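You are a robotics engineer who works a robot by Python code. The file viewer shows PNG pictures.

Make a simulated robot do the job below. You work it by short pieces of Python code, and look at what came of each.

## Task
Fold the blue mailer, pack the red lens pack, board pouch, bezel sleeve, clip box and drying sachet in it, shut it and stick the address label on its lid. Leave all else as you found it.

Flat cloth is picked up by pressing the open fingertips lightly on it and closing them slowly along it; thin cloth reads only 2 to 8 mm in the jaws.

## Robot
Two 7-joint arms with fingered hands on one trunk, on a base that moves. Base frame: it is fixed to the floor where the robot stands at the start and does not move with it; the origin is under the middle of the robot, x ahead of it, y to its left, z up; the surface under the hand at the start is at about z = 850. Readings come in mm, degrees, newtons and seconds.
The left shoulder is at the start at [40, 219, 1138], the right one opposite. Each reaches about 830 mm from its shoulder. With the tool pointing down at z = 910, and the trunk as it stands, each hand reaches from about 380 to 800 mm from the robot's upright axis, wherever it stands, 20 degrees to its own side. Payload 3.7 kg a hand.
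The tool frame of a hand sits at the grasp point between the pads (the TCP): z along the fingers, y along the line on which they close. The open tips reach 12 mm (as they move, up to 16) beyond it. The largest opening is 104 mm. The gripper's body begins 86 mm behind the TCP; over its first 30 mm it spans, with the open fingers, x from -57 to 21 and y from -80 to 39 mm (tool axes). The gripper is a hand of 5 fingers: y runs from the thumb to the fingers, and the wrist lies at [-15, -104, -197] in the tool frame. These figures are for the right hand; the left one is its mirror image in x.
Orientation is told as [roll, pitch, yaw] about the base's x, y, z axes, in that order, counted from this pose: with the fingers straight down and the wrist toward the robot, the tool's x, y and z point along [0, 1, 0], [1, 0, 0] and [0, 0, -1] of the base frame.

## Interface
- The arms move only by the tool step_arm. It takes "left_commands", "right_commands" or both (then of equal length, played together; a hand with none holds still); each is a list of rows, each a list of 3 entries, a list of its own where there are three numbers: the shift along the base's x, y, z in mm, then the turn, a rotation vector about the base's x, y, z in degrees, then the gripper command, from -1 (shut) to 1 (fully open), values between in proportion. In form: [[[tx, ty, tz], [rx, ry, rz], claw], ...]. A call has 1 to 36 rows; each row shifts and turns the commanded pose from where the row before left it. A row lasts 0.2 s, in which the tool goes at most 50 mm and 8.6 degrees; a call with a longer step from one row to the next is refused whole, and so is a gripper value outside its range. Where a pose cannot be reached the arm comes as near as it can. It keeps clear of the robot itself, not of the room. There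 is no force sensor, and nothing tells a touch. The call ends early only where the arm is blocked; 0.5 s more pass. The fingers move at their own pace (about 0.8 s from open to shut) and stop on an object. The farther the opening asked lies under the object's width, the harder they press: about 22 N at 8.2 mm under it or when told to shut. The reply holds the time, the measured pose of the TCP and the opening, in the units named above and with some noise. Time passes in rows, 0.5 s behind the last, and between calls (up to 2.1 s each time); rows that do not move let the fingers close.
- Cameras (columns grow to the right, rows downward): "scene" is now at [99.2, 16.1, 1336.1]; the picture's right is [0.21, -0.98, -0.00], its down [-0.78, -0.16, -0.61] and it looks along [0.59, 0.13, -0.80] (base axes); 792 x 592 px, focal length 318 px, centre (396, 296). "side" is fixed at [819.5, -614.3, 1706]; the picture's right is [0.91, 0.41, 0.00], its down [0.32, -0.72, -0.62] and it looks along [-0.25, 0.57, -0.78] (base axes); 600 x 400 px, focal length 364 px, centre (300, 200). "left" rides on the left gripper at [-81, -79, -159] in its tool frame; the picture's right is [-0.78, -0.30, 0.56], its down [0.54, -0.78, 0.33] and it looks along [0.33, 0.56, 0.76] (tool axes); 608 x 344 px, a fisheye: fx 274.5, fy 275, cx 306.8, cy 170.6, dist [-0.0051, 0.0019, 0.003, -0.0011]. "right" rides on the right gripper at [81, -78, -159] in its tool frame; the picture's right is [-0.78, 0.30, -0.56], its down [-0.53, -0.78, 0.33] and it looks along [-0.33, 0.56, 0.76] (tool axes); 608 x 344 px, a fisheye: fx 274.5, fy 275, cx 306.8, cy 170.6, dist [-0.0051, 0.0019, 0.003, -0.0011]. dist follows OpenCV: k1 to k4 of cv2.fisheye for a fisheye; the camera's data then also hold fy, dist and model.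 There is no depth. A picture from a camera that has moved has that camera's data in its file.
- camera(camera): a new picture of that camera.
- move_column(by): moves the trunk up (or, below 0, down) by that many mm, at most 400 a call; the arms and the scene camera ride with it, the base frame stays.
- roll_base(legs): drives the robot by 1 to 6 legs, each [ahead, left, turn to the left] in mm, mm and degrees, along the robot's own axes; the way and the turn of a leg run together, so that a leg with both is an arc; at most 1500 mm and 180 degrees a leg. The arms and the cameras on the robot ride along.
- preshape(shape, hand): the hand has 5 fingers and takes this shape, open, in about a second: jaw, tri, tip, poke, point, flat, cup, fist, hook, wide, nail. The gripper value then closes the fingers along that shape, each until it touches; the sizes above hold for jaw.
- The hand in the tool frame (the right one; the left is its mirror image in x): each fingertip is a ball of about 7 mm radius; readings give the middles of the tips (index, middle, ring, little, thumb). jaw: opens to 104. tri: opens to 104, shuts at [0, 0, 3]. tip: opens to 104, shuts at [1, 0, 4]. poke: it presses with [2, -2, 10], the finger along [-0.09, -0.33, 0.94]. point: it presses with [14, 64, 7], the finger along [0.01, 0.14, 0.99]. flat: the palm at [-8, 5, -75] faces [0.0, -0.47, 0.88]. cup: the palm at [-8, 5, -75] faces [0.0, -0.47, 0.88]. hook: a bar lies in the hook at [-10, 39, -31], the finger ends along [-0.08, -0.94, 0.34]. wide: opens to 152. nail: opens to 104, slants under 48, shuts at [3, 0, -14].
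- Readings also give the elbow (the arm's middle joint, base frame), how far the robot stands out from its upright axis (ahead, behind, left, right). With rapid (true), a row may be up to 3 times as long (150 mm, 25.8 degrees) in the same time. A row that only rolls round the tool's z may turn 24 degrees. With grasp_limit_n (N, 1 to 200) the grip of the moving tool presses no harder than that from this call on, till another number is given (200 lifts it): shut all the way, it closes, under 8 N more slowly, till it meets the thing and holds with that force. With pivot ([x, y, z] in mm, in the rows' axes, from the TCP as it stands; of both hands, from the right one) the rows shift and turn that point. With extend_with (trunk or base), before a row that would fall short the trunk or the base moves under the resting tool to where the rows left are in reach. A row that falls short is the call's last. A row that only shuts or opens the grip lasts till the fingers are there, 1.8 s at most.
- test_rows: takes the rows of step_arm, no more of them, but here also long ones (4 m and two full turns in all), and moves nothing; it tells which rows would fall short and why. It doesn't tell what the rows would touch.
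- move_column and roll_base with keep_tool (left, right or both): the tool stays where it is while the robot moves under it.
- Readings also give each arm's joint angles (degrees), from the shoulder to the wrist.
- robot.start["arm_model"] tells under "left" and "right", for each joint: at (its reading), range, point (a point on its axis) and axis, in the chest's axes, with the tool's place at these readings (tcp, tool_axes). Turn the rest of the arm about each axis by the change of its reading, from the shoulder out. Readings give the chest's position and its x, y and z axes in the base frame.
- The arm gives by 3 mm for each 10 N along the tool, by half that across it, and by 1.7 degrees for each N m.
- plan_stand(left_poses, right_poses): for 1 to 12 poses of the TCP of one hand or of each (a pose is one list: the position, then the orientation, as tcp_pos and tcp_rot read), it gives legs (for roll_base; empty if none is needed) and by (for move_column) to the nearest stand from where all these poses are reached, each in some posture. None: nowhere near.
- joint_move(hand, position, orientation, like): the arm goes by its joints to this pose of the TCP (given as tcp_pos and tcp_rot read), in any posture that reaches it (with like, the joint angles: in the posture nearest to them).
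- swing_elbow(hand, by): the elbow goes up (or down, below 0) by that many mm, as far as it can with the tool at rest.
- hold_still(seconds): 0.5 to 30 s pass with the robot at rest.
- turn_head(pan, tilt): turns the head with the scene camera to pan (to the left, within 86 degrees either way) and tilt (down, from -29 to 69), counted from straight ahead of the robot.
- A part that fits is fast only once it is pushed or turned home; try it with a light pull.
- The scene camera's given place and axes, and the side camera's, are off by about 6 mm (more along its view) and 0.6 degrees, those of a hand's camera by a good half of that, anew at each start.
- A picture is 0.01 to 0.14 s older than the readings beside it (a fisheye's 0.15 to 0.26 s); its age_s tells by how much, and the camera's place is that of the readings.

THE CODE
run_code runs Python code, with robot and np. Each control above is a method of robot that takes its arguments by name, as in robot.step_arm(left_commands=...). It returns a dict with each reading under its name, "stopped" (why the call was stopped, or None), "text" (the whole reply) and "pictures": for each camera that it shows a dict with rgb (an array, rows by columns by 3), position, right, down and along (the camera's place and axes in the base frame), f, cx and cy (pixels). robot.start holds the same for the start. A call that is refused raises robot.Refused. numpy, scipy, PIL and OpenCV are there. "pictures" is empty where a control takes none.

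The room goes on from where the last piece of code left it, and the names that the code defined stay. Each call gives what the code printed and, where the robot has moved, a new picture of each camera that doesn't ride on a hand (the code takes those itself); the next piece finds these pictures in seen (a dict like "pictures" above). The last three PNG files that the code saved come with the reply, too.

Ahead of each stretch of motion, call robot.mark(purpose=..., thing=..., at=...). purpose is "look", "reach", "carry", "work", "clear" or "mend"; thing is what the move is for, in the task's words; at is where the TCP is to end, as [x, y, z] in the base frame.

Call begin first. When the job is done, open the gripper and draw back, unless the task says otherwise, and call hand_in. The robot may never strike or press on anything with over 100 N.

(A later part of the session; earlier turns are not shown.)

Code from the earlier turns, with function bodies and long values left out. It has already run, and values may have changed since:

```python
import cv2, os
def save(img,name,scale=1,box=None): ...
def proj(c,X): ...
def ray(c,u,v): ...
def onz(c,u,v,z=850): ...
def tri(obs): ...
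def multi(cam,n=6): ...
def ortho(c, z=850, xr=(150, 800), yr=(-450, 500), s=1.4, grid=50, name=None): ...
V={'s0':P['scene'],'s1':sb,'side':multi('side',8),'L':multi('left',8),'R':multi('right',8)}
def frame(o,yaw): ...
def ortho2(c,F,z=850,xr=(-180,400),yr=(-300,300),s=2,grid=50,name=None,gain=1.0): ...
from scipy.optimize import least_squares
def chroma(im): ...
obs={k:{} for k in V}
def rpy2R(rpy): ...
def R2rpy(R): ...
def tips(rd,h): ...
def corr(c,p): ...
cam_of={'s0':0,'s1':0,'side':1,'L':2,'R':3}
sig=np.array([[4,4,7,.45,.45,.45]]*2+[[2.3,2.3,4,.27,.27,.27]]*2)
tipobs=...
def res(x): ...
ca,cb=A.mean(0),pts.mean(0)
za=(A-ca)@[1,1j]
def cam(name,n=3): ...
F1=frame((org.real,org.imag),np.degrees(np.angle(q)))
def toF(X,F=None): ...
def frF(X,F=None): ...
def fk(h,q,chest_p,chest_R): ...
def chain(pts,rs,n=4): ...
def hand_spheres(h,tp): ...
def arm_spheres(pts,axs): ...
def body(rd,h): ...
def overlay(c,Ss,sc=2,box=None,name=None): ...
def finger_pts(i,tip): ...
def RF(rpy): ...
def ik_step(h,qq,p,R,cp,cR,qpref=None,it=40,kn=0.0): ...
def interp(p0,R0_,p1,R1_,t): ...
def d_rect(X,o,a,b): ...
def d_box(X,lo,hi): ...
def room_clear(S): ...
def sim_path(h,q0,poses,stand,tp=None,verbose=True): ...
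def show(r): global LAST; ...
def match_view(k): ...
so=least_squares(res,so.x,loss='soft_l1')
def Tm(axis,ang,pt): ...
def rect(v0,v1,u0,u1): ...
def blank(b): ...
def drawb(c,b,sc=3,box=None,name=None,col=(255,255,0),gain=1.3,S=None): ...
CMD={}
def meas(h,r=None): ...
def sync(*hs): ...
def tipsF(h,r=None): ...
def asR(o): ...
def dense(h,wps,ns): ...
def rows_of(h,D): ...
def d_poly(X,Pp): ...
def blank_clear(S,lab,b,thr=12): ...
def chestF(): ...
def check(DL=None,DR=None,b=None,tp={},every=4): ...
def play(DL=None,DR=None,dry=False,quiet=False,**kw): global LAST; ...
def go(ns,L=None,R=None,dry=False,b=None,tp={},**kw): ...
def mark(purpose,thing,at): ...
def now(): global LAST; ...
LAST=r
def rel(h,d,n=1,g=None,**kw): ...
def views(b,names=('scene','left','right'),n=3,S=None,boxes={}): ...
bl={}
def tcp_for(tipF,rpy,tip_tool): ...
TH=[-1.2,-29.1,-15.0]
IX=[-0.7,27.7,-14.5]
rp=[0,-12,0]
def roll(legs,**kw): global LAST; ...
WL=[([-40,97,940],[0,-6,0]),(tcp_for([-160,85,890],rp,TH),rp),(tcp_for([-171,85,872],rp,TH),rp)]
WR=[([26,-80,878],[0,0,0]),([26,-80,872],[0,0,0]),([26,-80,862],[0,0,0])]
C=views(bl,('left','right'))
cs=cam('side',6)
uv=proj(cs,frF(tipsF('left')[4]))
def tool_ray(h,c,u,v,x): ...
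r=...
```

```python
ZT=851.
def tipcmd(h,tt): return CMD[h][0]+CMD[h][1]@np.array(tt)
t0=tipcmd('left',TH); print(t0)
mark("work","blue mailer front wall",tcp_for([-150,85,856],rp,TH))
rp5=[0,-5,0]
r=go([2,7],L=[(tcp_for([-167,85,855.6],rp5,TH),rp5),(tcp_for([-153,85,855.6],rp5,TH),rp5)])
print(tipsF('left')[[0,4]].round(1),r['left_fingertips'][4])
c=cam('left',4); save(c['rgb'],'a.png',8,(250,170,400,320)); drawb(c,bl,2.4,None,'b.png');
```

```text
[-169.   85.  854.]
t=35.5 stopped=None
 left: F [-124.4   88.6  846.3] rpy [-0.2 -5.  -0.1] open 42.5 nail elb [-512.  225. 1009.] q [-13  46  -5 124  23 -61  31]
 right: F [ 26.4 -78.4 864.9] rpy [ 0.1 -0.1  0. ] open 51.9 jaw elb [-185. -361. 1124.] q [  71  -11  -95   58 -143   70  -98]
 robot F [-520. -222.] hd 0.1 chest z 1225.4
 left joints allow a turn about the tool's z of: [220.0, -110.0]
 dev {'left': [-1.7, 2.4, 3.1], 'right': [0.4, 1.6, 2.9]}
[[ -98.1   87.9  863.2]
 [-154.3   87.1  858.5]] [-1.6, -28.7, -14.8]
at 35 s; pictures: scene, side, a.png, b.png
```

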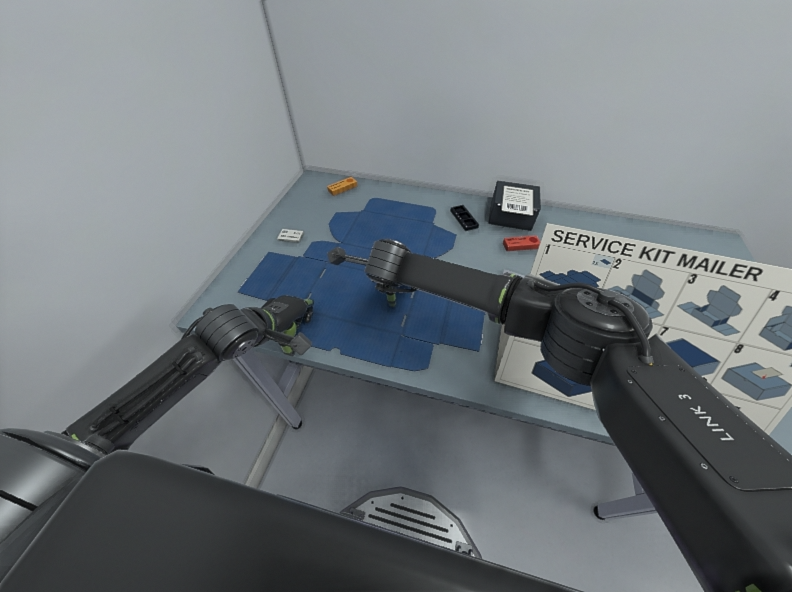

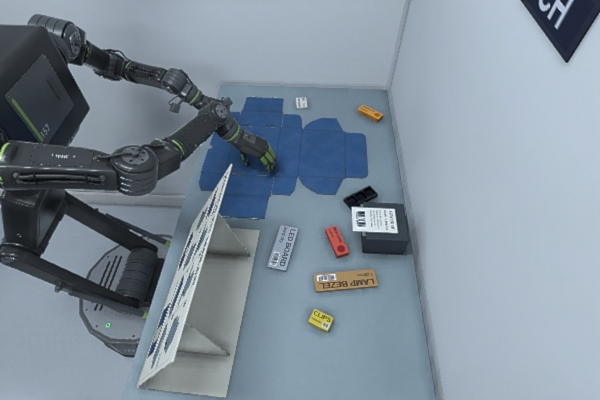

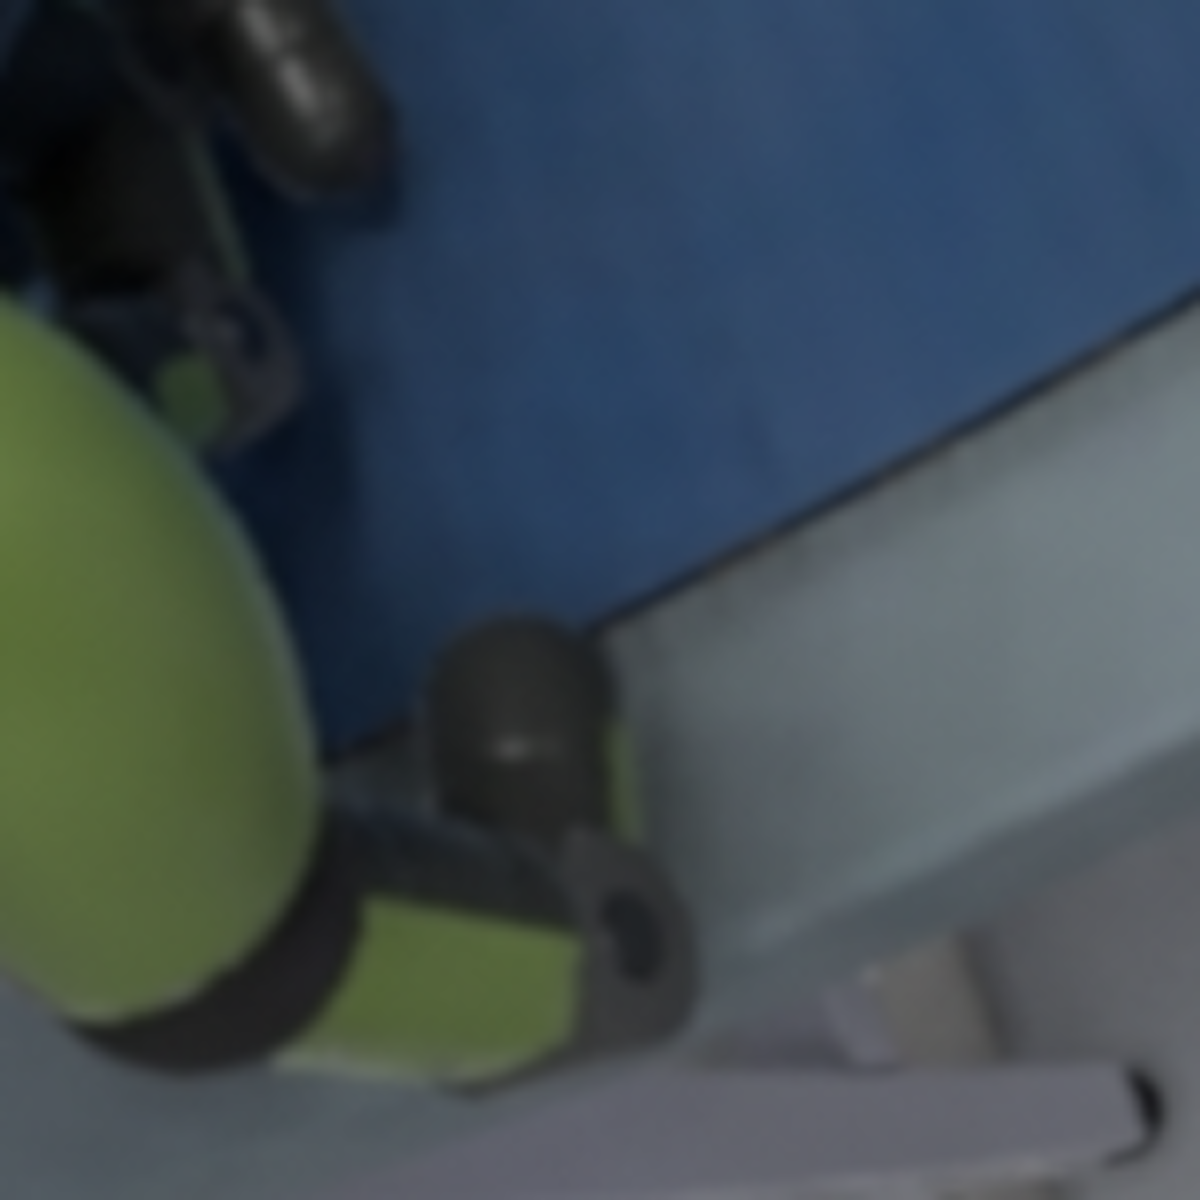

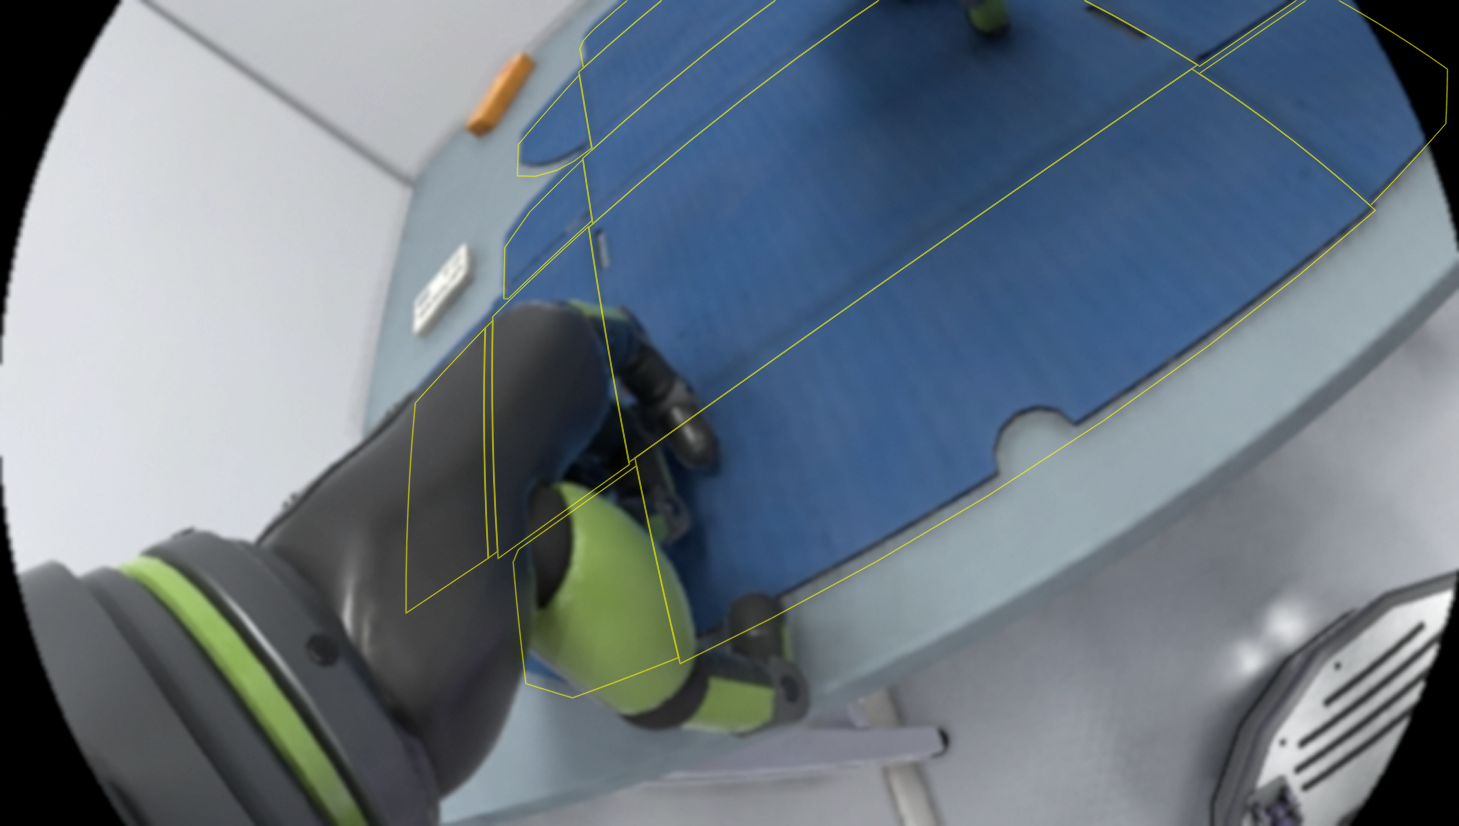

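```python
def bodyF():
    out=[]
    for h in ('left','right'):
        for S in body(LAST,h):
            S=S.copy(); S[:,:3]=toF(S[:,:3]); out.append(S)
    return np.vstack(out)
def edge_samples(b,step=8):
    Pb=blank(b); P0=blank({}); out=[];own=[];tan=[]
    for k,Pp in Pb.items():
        for j in range(len(Pp)):
            a,b_=Pp[j],Pp[(j+1)%len(Pp)]; n=int(np.linalg.norm(P0[k][j]-P0[k][(j+1)%len(Pp)])/step)
            for t in (np.arange(n)+0.5)/max(n,1): out.append(a+t*(b_-a)); own.append(k); tan.append((b_-a)/np.linalg.norm(b_-a))
    return np.array(out),own,np.array(tan),Pb
def visible(X,own,o,Pb,S):
    D=X-o; L=np.linalg.norm(D,axis=1); U=D/L[:,None]; vis=np.ones(len(X),bool)
    for k,Pp in Pb.items():
        n=np.cross(Pp[1]-Pp[0],Pp[-1]-Pp[0]); n/=np.linalg.norm(n); t=((Pp[0]-o)@n)/(U@n+1e-9)
        hit=(t>0)&(t<L-5)&(d_poly(o+U*t[:,None],Pp)<1.5)&(np.array(own)!=k); vis&=~hit
    for s in S:
        if np.linalg.norm(s[:3]-o)<s[3]+15: continue
        t=np.clip(U@(s[:3]-o),0,L); vis&=np.linalg.norm(o+U*t[:,None]-s[:3],axis=1)>s[3]+2
    return vis
def fit(b,keys,C,rng=(10,5,3),prior=None,only=None,verbose=True):
    b=dict(b); S=bodyF()
    for w in rng:
        X,own,Tn,Pb=edge_samples(b); M=[]
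        for nm,c in C.items():
            ch=cv2.GaussianBlur(chroma(c['rgb']),(0,0),0.6); br=c['rgb'].mean(2).astype(np.float32)
            o=toF(c['position']); vis=visible(X,own,o,Pb,S)&((frF(X)-c['position'])@c['along']>30)
            if only: vis&=np.isin(own,only)
            uv=proj(c,frF(X)); tv=proj(c,frF(X+Tn))-uv; tv/=np.linalg.norm(tv,axis=1)[:,None]+1e-9; nv=np.stack([-tv[:,1],tv[:,0]],1)
            ww=w*(1.6 if c.get('model') else 0.8); s=np.arange(-ww-2,ww+2.01,0.25); pp=(uv[:,None]+s[None,:,None]*nv[:,None]-0.5).astype(np.float32)
            pr=cv2.remap(ch,pp[...,0],pp[...,1],cv2.INTER_LINEAR); pb=cv2.remap(br,pp[...,0],pp[...,1],cv2.INTER_LINEAR)
            ok=vis&(pp[...,0].min(1)>1)&(pp[...,1].min(1)>1)&(pp[...,0].max(1)<ch.shape[1]-2)&(pp[...,1].max(1)<ch.shape[0]-2)
            I=[];Q=[]
            for i in np.where(ok)[0]:
                a_,b_=pr[i,:4].mean(),pr[i,-4:].mean()
                if abs(a_-b_)<0.12 or max(a_,b_)<0.22 or (pb[i,:4].mean() if a_<b_ else pb[i,-4:].mean())<55: continue
                f=np.sign(pr[i]-(min(a_,b_)*0.55+max(a_,b_)*0.45)); z=np.where(f[1:]!=f[:-1])[0]
                if len(z)!=1: continue
                I.append(i); Q.append(uv[i]+nv[i]*(s[z[0]]+0.125))
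            if I: M.append((c,np.array(I),np.array(Q),nv[I]))
        x0=np.array([b.get(k,ZT+1 if k=='z' else 0.) for k in keys],float)
        def rs(x):
            Xn=edge_samples({**b,**dict(zip(keys,x))})[0]
            return np.concatenate([((proj(c,frF(Xn[I]))-Q)*N).sum(1) for c,I,Q,N in M]+[(x-x0)*0.02])
        so_=least_squares(rs,x0,loss='soft_l1',f_scale=0.7,diff_step=None); b.update({k:round(float(v),1) for k,v in zip(keys,so_.x)})
    if verbose:
        sd=np.sqrt(np.diag(np.linalg.inv(so_.jac.T@so_.jac))); print('fit',{k:(b[k],round(float(e),1)) for k,e in zip(keys,sd)},'n',[len(m[1]) for m in M],'rms',round(float(np.median(np.abs(so_.fun))),2))
    return b
def cams(names=('scene','side','left','right'),n=3): return {k:cam(k,n) for k in names}
def pics(C,b,names=('scene','left','right'),S=None,boxes={}):
    for nm,fn in zip(names,('a.png','b.png','c.png')):
        c=C[nm]
        if nm in('scene','side'):
            cen=proj(c,frF([bl.get('v',0)+30,bl.get('u',0),900])); w,hh=(170,125) if nm=='scene' else (110,85)
            box=boxes.get(nm,(max(0,int(cen[0]-w)),max(0,int(cen[1]-hh)),int(cen[0]+w),int(cen[1]+hh))); drawb(c,b,4 if nm=='scene' else 6,box,fn,S=S)
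        else: drawb(c,b,2.4 if nm not in boxes else 5,boxes.get(nm),fn,S=S)
C=cams()
bl=fit({'v':3,'yaw':-2},['v','u','yaw'],C)
for k in C: fit(bl,['v','u','yaw'],{k:C[k]},rng=(4,3))
pics(C,bl,('scene','left'))
```

```text
fit {'v': (3.6, 0.1), 'u': (0.1, 0.4), 'yaw': (-1.2, 0.1)} n [179, 286, 83, 50] rms 0.69
fit {'v': (4.2, 0.4), 'u': (-0.1, 0.5), 'yaw': (-1.2, 0.1)} n [180] rms 0.46
fit {'v': (2.1, 0.4), 'u': (1.9, 0.6), 'yaw': (-1.2, 0.1)} n [273] rms 0.43
fit {'v': (3.6, 0.2), 'u': (2.7, 0.9), 'yaw': (-1.3, 0.1)} n [88] rms 0.72
fit {'v': (8.4, 0.8), 'u': (-7.0, 1.9), 'yaw': (-0.2, 0.3)} n [38] rms 0.2
at 35 s; pictures: a.png, b.png
```

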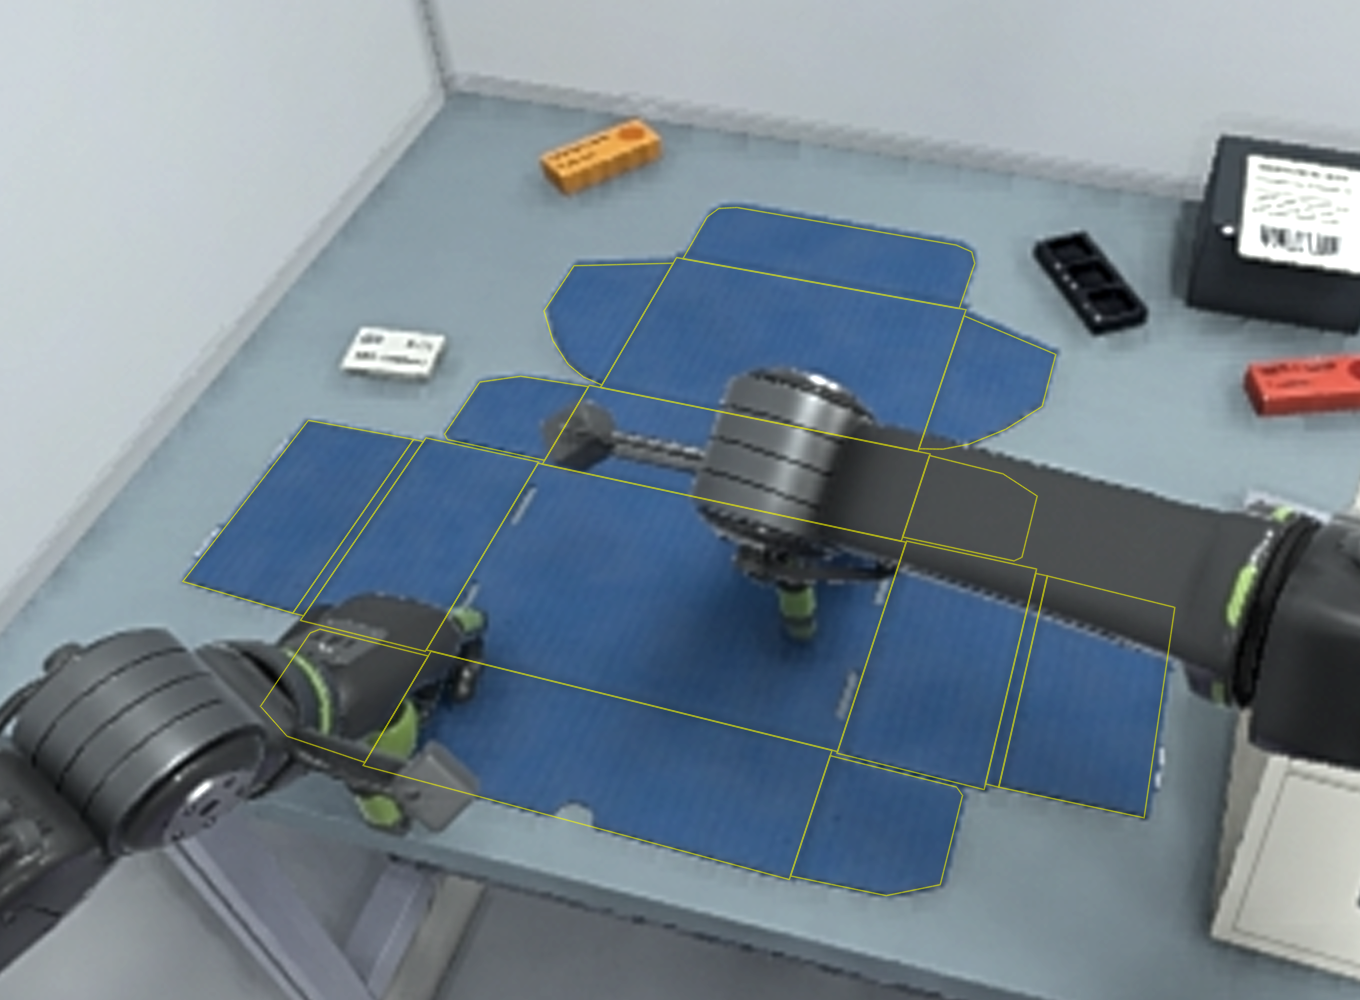

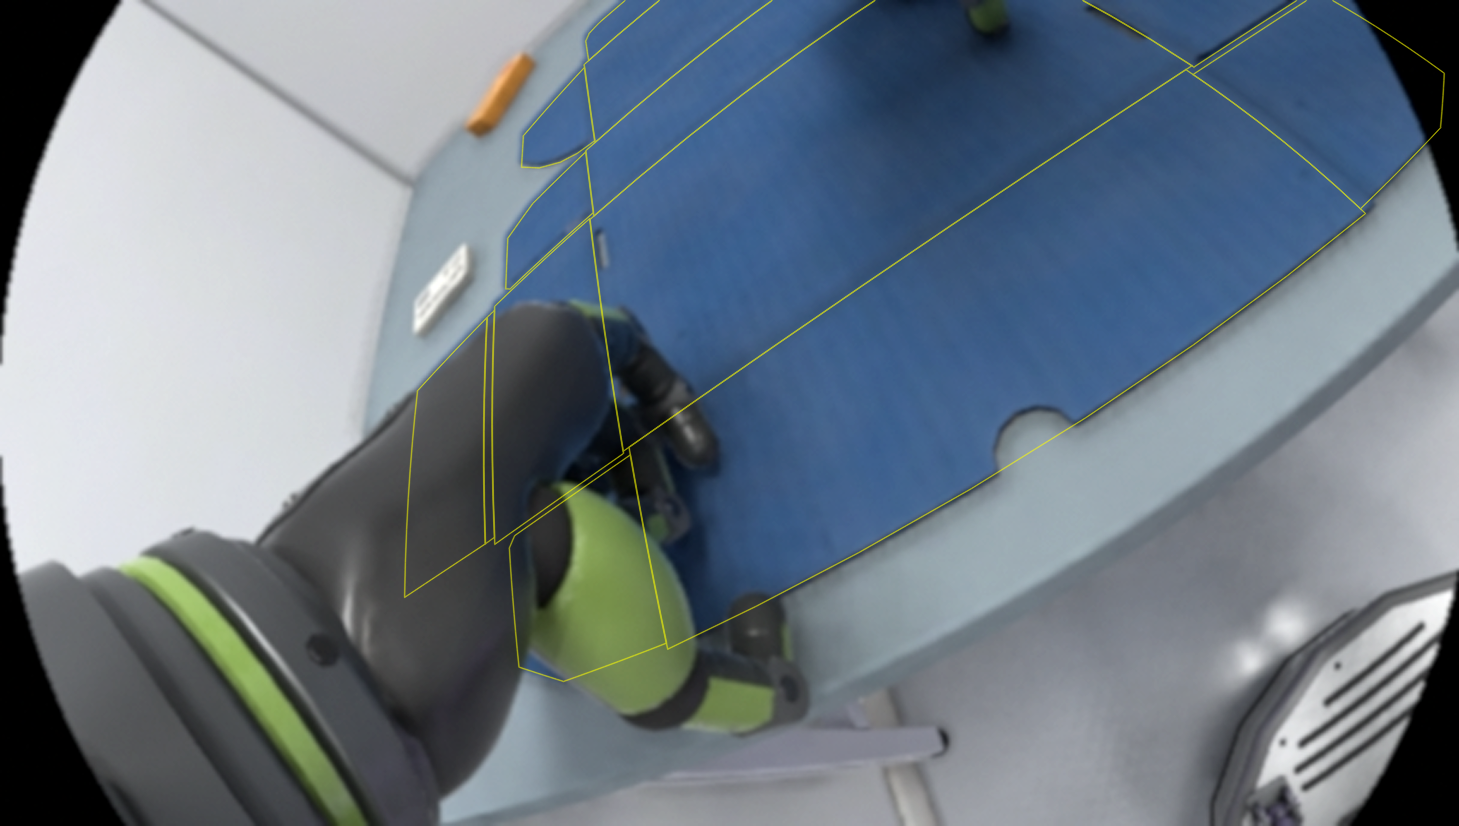

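```python
def res(x):
    cp=x[:24].reshape(4,6); z=x[24]; pts=x[25:].reshape(-1,2); r=[(cp/sig).ravel(),[(z-852.8)/0.3]]
    for k in V:
        c=corr(V[k],cp[cam_of[k]]); I=list(obs[k]); 
        r.append(((proj(c,np.c_[pts[I],np.full(len(I),z)])-np.array([obs[k][i] for i in I]))/0.5).ravel())
    for k,X,uv in tipobs: r.append((proj(corr(V[k],cp[cam_of[k]]),X)-uv)/2.0)
    return np.concatenate(r)
so=least_squares(res,so.x,loss='cauchy'); CP=so.x[:24].reshape(4,6); print(CP.round(2), so.x[24])
pts=so.x[25:].reshape(-1,2); cb=pts.mean(0); zb=(pts-cb)@[1,1j]; q_=(zb*za.conj()).sum()/(abs(za)**2).sum()
org=cb@[1,1j]-q_*(ca@[1,1j]); print('scale',abs(q_),'yaw',np.degrees(np.angle(q_)),'origin',toF([org.real,org.imag,0]))
C=cams(); bl=fit(bl,['v','u','yaw'],C)
for k in C: fit(bl,['v','u','yaw'],{k:C[k]},rng=(4,3))
for uv in [(1000,600),(1200,462),(1400,310)]: print('edge',toF(onz(C['left'],uv[0]/2.4,uv[1]/2.4,851)).round(1))
RI=[6.6,32.9,4.7]
rp6=[0,6,0]
WL=[(CMD['left'][0]+[-3,3,22],),(tcp_for([70,205,910],rp6,IX),rp6),(tcp_for([97,215,878],rp6,IX),rp6),(tcp_for([95,215,855.5],rp6,IX),rp6)]
WR=[(CMD['right'][0]+[0,-3,18],),(tcp_for([80,-190,892],rp6,RI),rp6),(tcp_for([88,-212,876],rp6,RI),rp6),(tcp_for([86,-212,855.5],rp6,RI),rp6)]
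WL2=[(tcp_for([-65,215,855.5],rp6,IX),rp6)]; WR2=[(tcp_for([-65,-212,855.5],rp6,RI),rp6)]
go([2,7,3,3,14],L=WL+WL2,R=WR+WR2,dry=True)
ortho2(C['left'],F1,z=851,xr=(-200,-120),yr=(-60,120),s=7,grid=10,name='a.png',gain=1.5);
```

```text
[[-0.76  1.49 -2.6   0.76 -0.48 -0.27]
 [ 0.49 -1.86  1.32 -0.08 -0.01 -0.11]
 [-0.24 -3.51 -3.92  0.15  0.16  0.25]
 [-2.09  1.83  3.35  0.17  0.55  0.13]] 852.8452032654214
scale 1.009914764774807 yaw 21.17197995057399 origin [-0.27319884 -1.16325933  0.        ]
fit {'v': (3.3, 0.1), 'u': (-1.4, 0.3), 'yaw': (-1.0, 0.1)} n [179, 285, 85, 46] rms 0.45
fit {'v': (2.9, 0.3), 'u': (-1.2, 0.4), 'yaw': (-1.1, 0.1)} n [179] rms 0.32
fit {'v': (2.7, 0.4), 'u': (-0.3, 0.5), 'yaw': (-1.1, 0.1)} n [278] rms 0.32
fit {'v': (3.4, 0.2), 'u': (-0.0, 0.7), 'yaw': (-1.1, 0.1)} n [87] rms 0.37
fit {'v': (5.8, 1.0), 'u': (-3.0, 0.3), 'yaw': (-0.7, 0.1)} n [48] rms 0.2
edge [-177.9   25.9  851. ]
edge [-175.8  -30.   851. ]
edge [-177.9  -98.1  851. ]
 check {'ltable': (-3, 14), 'rtable': (-2, 28), 'rboard': (22, 14)} {'left': [-2, 59, -5, 101, 52, -60, 13], 'right': [68, 19, -96, 107, -145, 85, -86]}
 max step {'left_commands': (40, np.float64(1.6)), 'right_commands': (22, np.float64(0.9))}
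 test: ['every row is in reach']
at 35 s; pictures: scene, side, a.png
```

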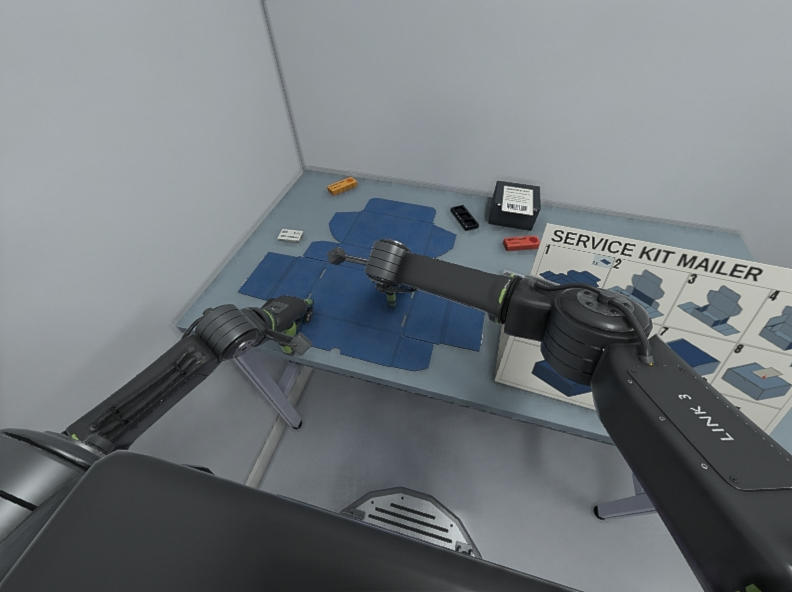

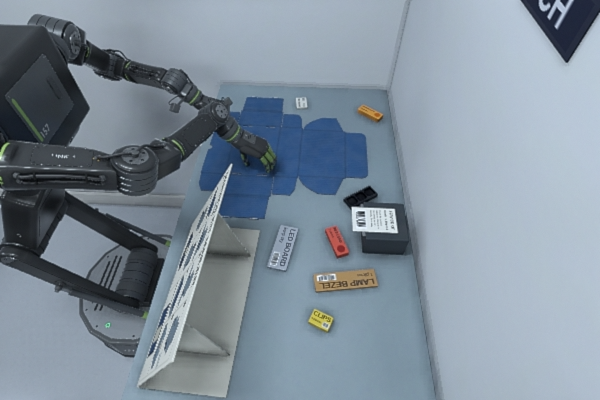

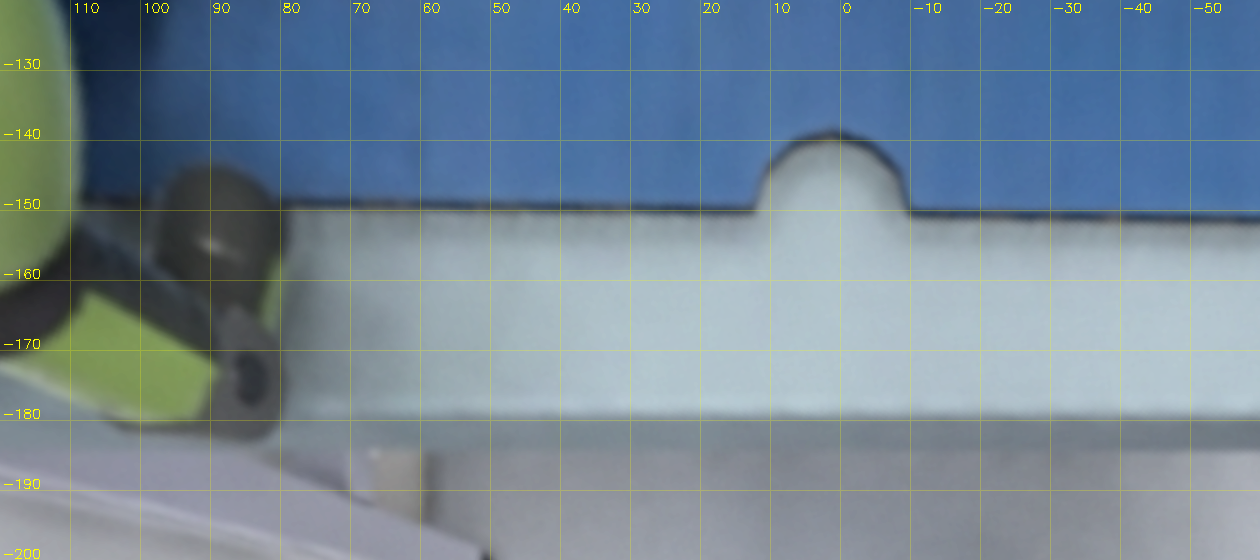

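```python
mark("reach","blue mailer side flaps",WR[-1][0])
r=go([2,7,3,3],L=WL,R=WR)
print(tipsF('left')[[0,4]].round(1),tipsF('right').round(1))
C=cams(); bl=fit(bl,['v','u','yaw'],C); pics(C,bl,('left','right'))
```

```text
t=39.0 stopped=None
 left: F [ 66.6 218.3 844.4] rpy [-0.1  5.8  0.1] open 42.5 nail elb [-314.  194. 1048.] q [ 38  40 -20  62  46 -63  -4]
 right: F [  54.1 -216.8  864. ] rpy [-0.1  5.7  0.2] open 51.4 jaw elb [-176. -483. 1133.] q [  72   12  -92   74 -136   68 -107]
 robot F [-520. -222.] hd 0.1 chest z 1228.4
 left joints allow a turn about the tool's z of: [40.0, -100.0]
 right joints allow a turn about the tool's z of: [60.0, -40.0]
 dev {'left': [0.7, 2.6, 0.4], 'right': [0.4, 1.8, 0.4]}
[[ 95.7 217.7 856. ]
 [ 39.6 216.7 862. ]] [[  86.4 -210.2  856.1]
 [  86.7 -228.2  856. ]
 [  87.7 -244.   860.9]
 [  90.8 -258.3  872.1]
 [  20.5 -216.6  864.5]]
fit {'v': (4.1, 0.2), 'u': (-0.5, 0.2), 'yaw': (-1.4, 0.1)} n [217, 227, 44, 57] rms 0.46
at 39 s; pictures: scene, side, a.png, b.png
```

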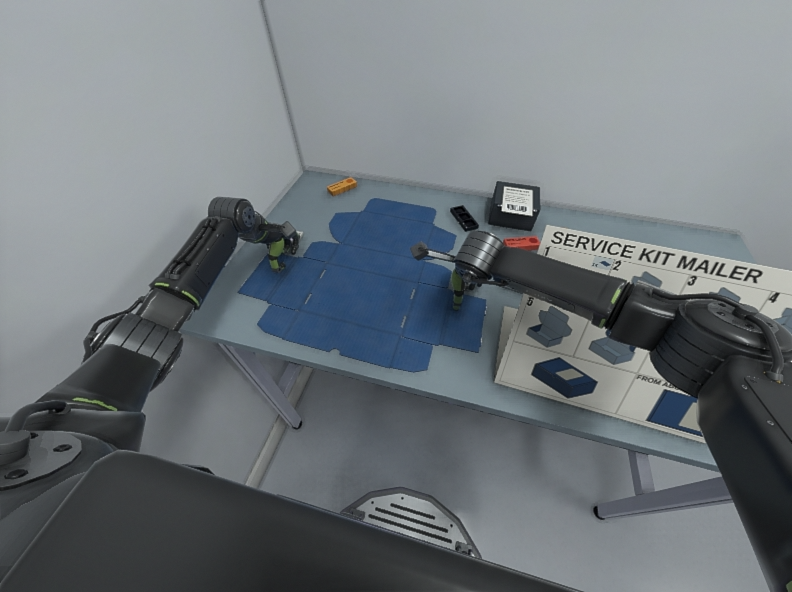

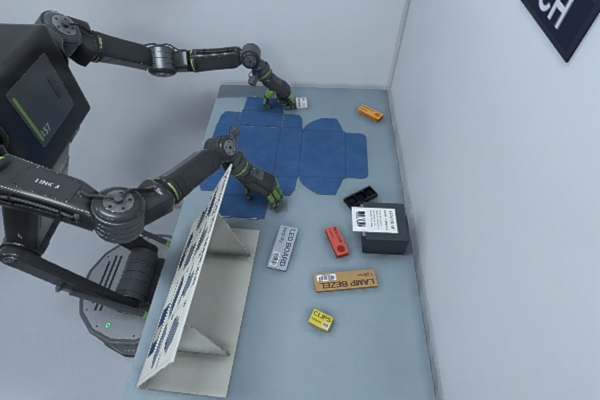

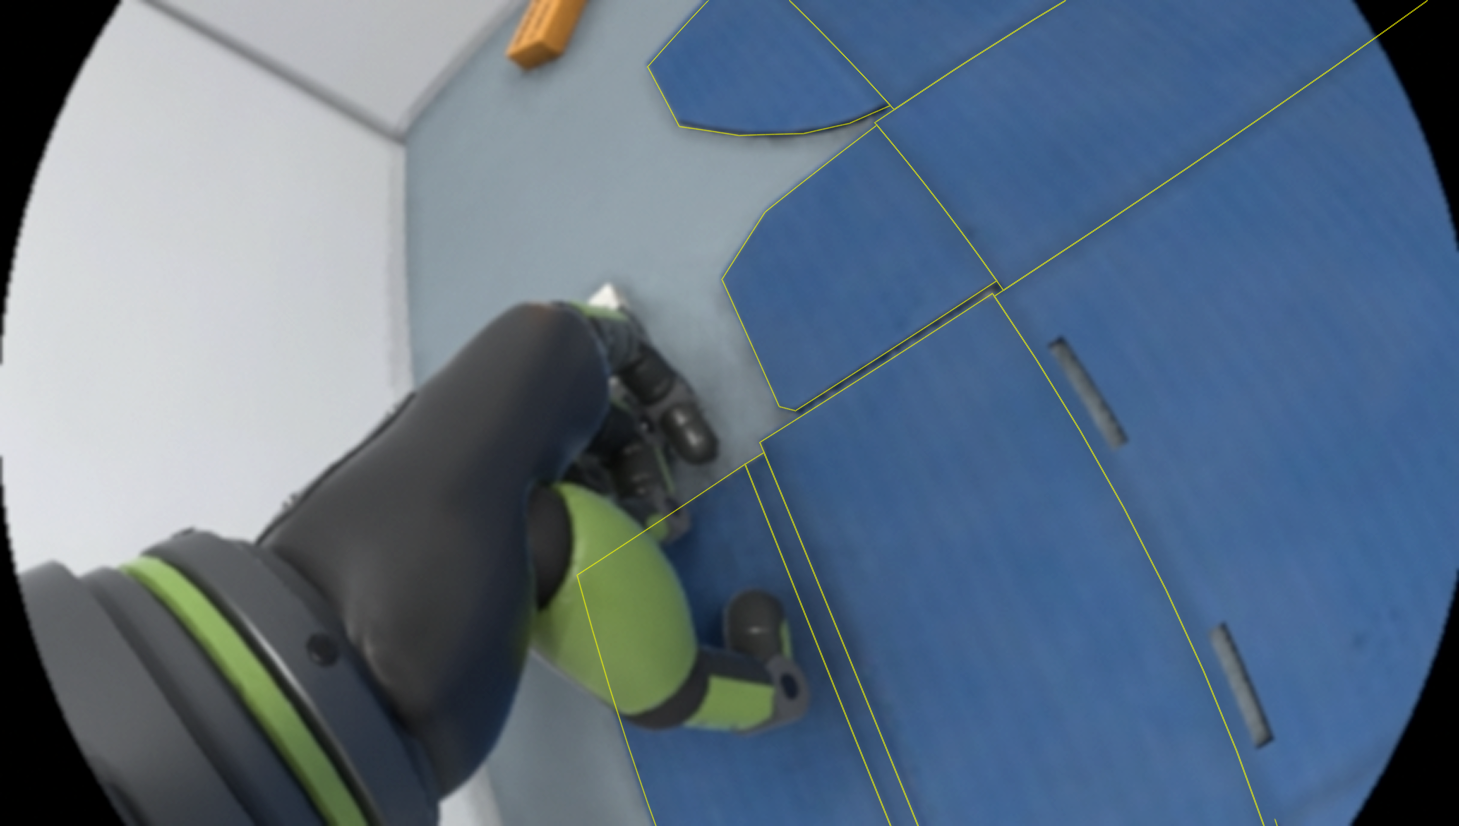

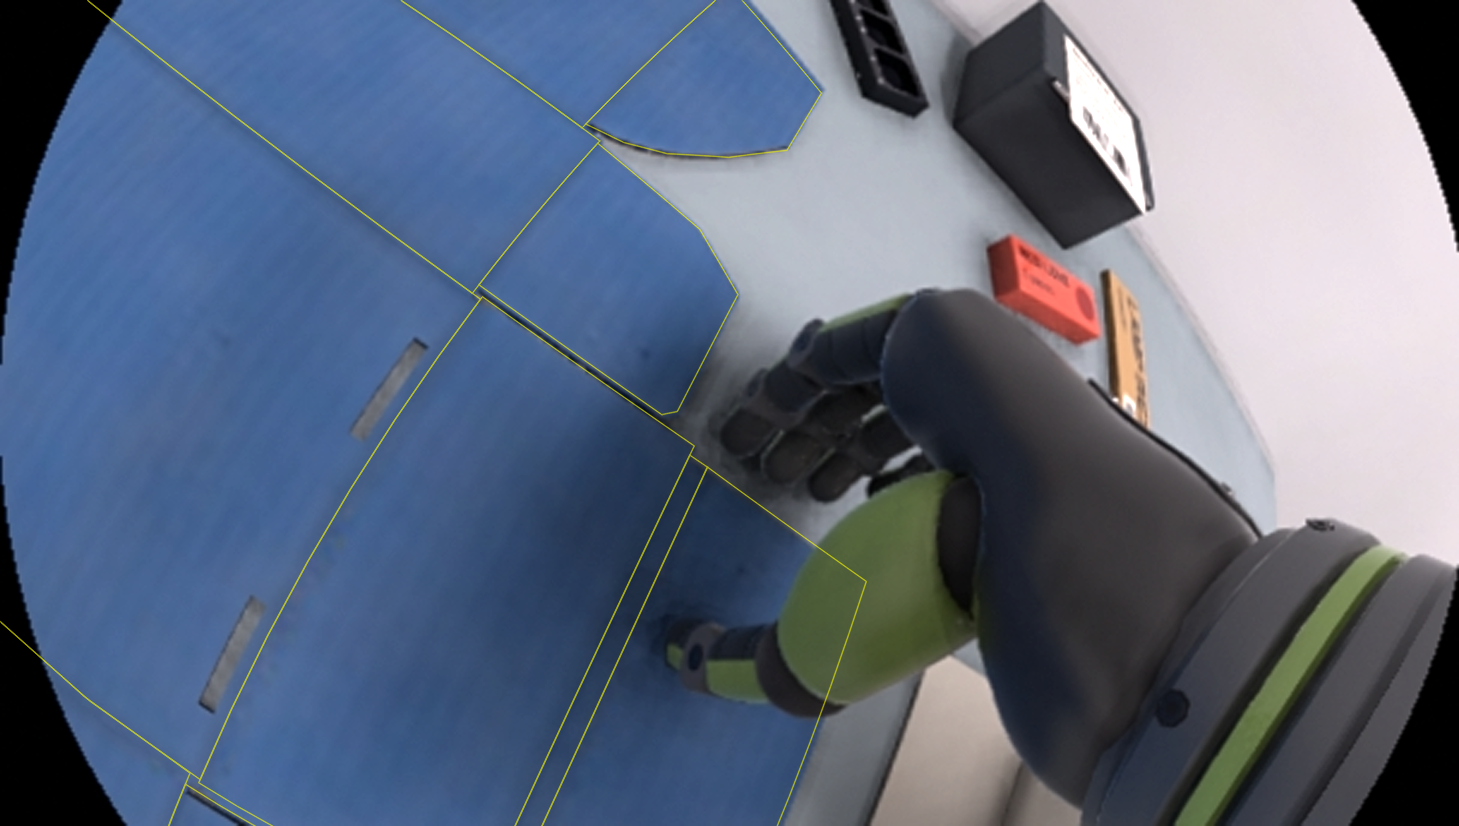

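```python
rp10=[0,10,0]
mark("work","blue mailer",tcp_for([-65,-212,853],rp6,RI))
r=go([2,4],L=[(tcp_for([91,213,853],rp10,IX),rp10),(tcp_for([62,213,853],rp10,IX),rp10)],R=[(tcp_for([82,-213,853],rp6,RI),rp6),(tcp_for([62,-213,853],rp6,RI),rp6)])
print(tipsF('left')[[0,4]].round(1),tipsF('right')[[0,1,4]].round(1))
C=cams(); bl=fit({'v':-15,'u':0},['v','u','yaw'],C,rng=(16,8,4)); pics(C,bl,('left','right'))
```

```text
t=40.7 stopped=None
 left: F [ 34.1 214.8 847.7] rpy [-0.2  9.   0.2] open 41.6 nail elb [-334.  208. 1043.] q [ 34  43 -19  70  47 -68  -1]
 right: F [  31.9 -218.6  864.6] rpy [0.  5.2 0. ] open 51.1 jaw elb [-179. -496. 1130.] q [  72   14  -93   80 -138   70 -103]
 robot F [-520. -222.] hd 0.1 chest z 1228.2
 left joints allow a turn about the tool's z of: [50.0, -110.0]
 right joints allow a turn about the tool's z of: [70.0, -50.0]
 dev {'left': [1.9, 1.1, 4.2], 'right': [2.1, 1.0, 3.5]}
[[ 63.8 214.3 857.7]
 [  8.1 213.2 866.8]] [[  61.2 -212.9  857.7]
 [  64.5 -230.1  856.9]
 [  -1.7 -218.2  864.8]]
fit {'v': (-15.2, 0.2), 'u': (-3.1, 0.2), 'yaw': (0.3, 0.1)} n [209, 220, 51, 49] rms 0.43
at 41 s; pictures: scene, side, a.png, b.png
```

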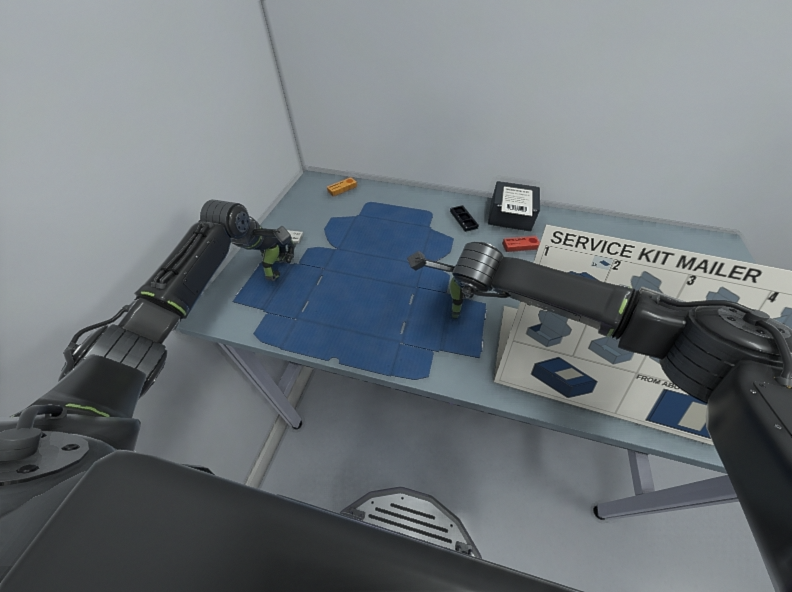

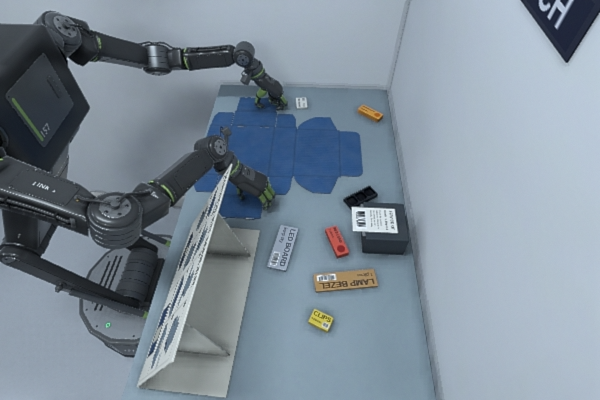

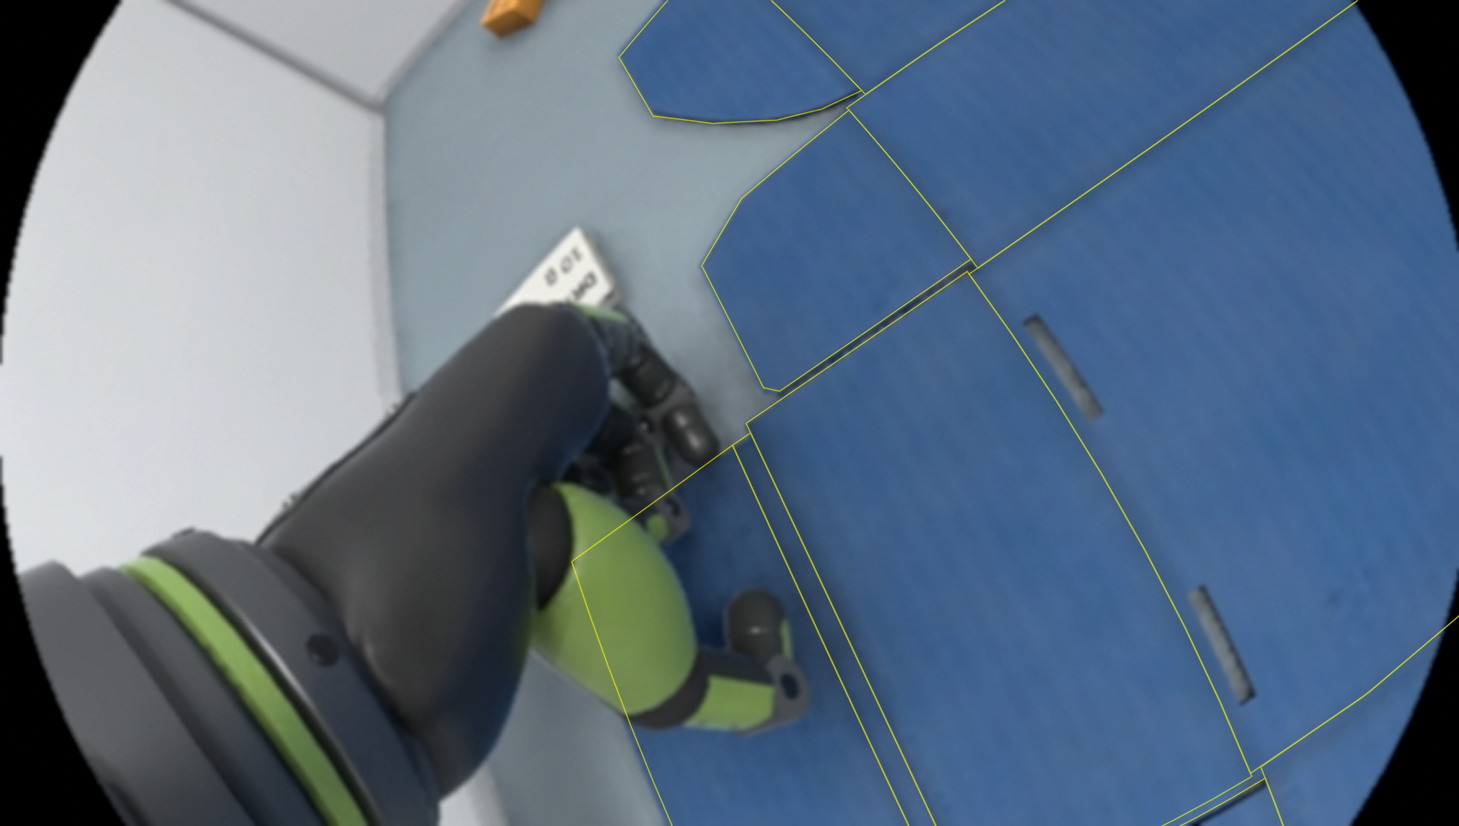

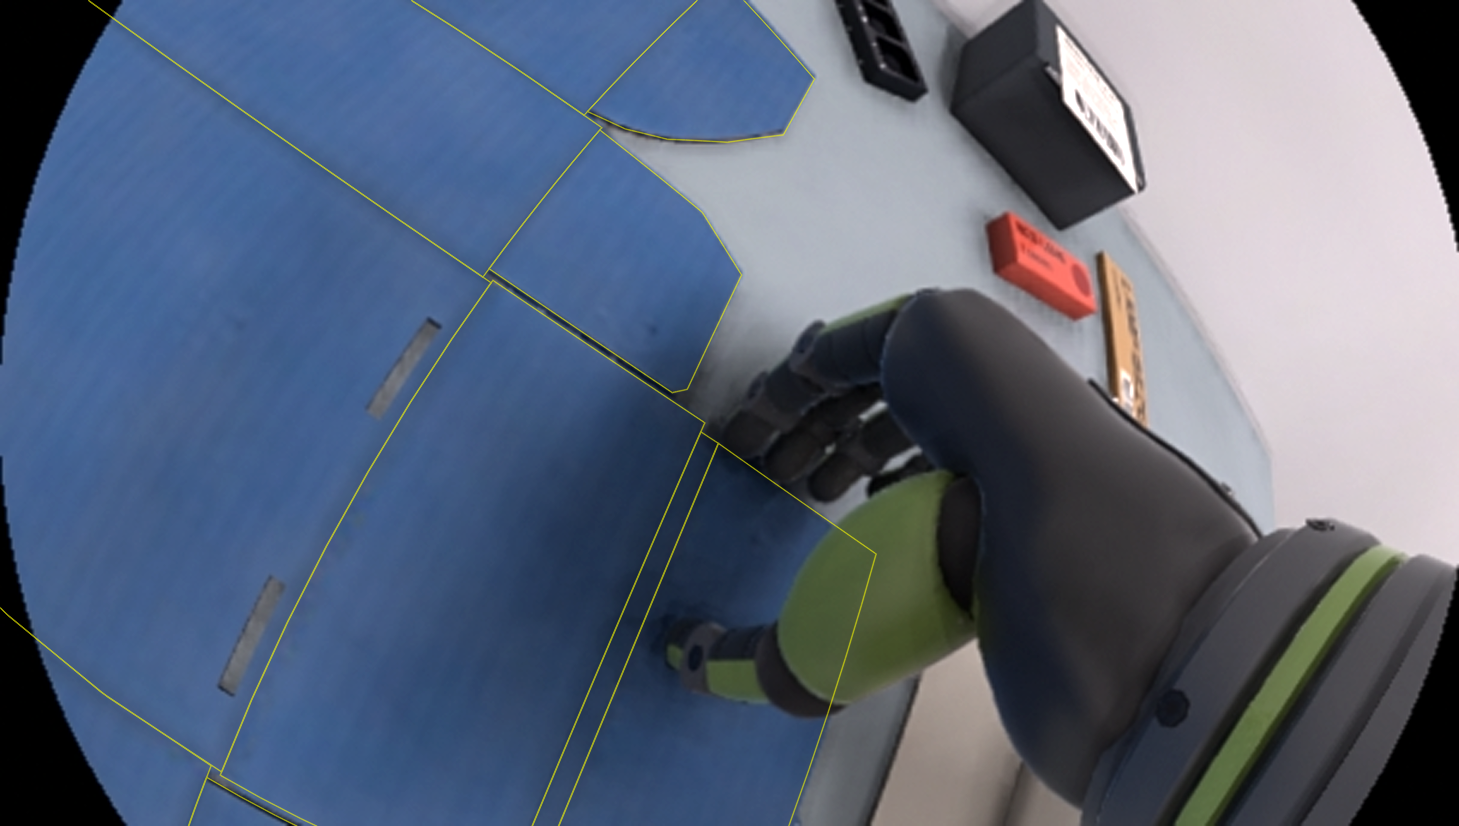

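```python
ZT=850.5
r=go([2,11],L=[(tcp_for([52,213,854.3],rp10,IX),rp10),(tcp_for([-66,214,854.3],rp10,IX),rp10)],R=[(tcp_for([52,-213,854],rp6,RI),rp6),(tcp_for([-65,-212,854],rp6,RI),rp6)])
print(tipsF('left')[[0,4]].round(1),tipsF('right')[[0,1,4]].round(1))
C=cams(); bl=fit({'v':-142,'u':-2},['v','u','yaw'],C,rng=(16,8,4)); pics(C,bl,('scene','left','right'))
```

```text
t=43.8 stopped=None
 left: F [-94.9 218.5 846.5] rpy [-0.3  9.2  0.2] open 41.9 nail elb [-459.  265. 1062.] q [  0  59  -4 100  53 -64  12]
 right: F [ -96.8 -216.   863.6] rpy [-0.1  5.5  0. ] open 51.2 jaw elb [-193. -526. 1110.] q [  68   19  -96  108 -146   86  -85]
 robot F [-520. -222.] hd 0.1 chest z 1226.9
 left joints allow a turn about the tool's z of: [160.0, -160.0]
 right joints allow a turn about the tool's z of: [290.0, -60.0]
 dev {'left': [0.9, 3.8, 1.7], 'right': [0.5, 2.6, 1.5]}
[[ -65.3  218.   856.4]
 [-120.9  216.9  865.7]] [[ -64.3 -210.2  856.2]
 [ -65.2 -227.6  856.3]
 [-130.4 -215.6  864. ]]
fit {'v': (-142.5, 0.2), 'u': (-0.8, 0.2), 'yaw': (0.6, 0.1)} n [210, 204, 51, 50] rms 0.44
at 44 s; pictures: scene, side, a.png, b.png, c.png
```

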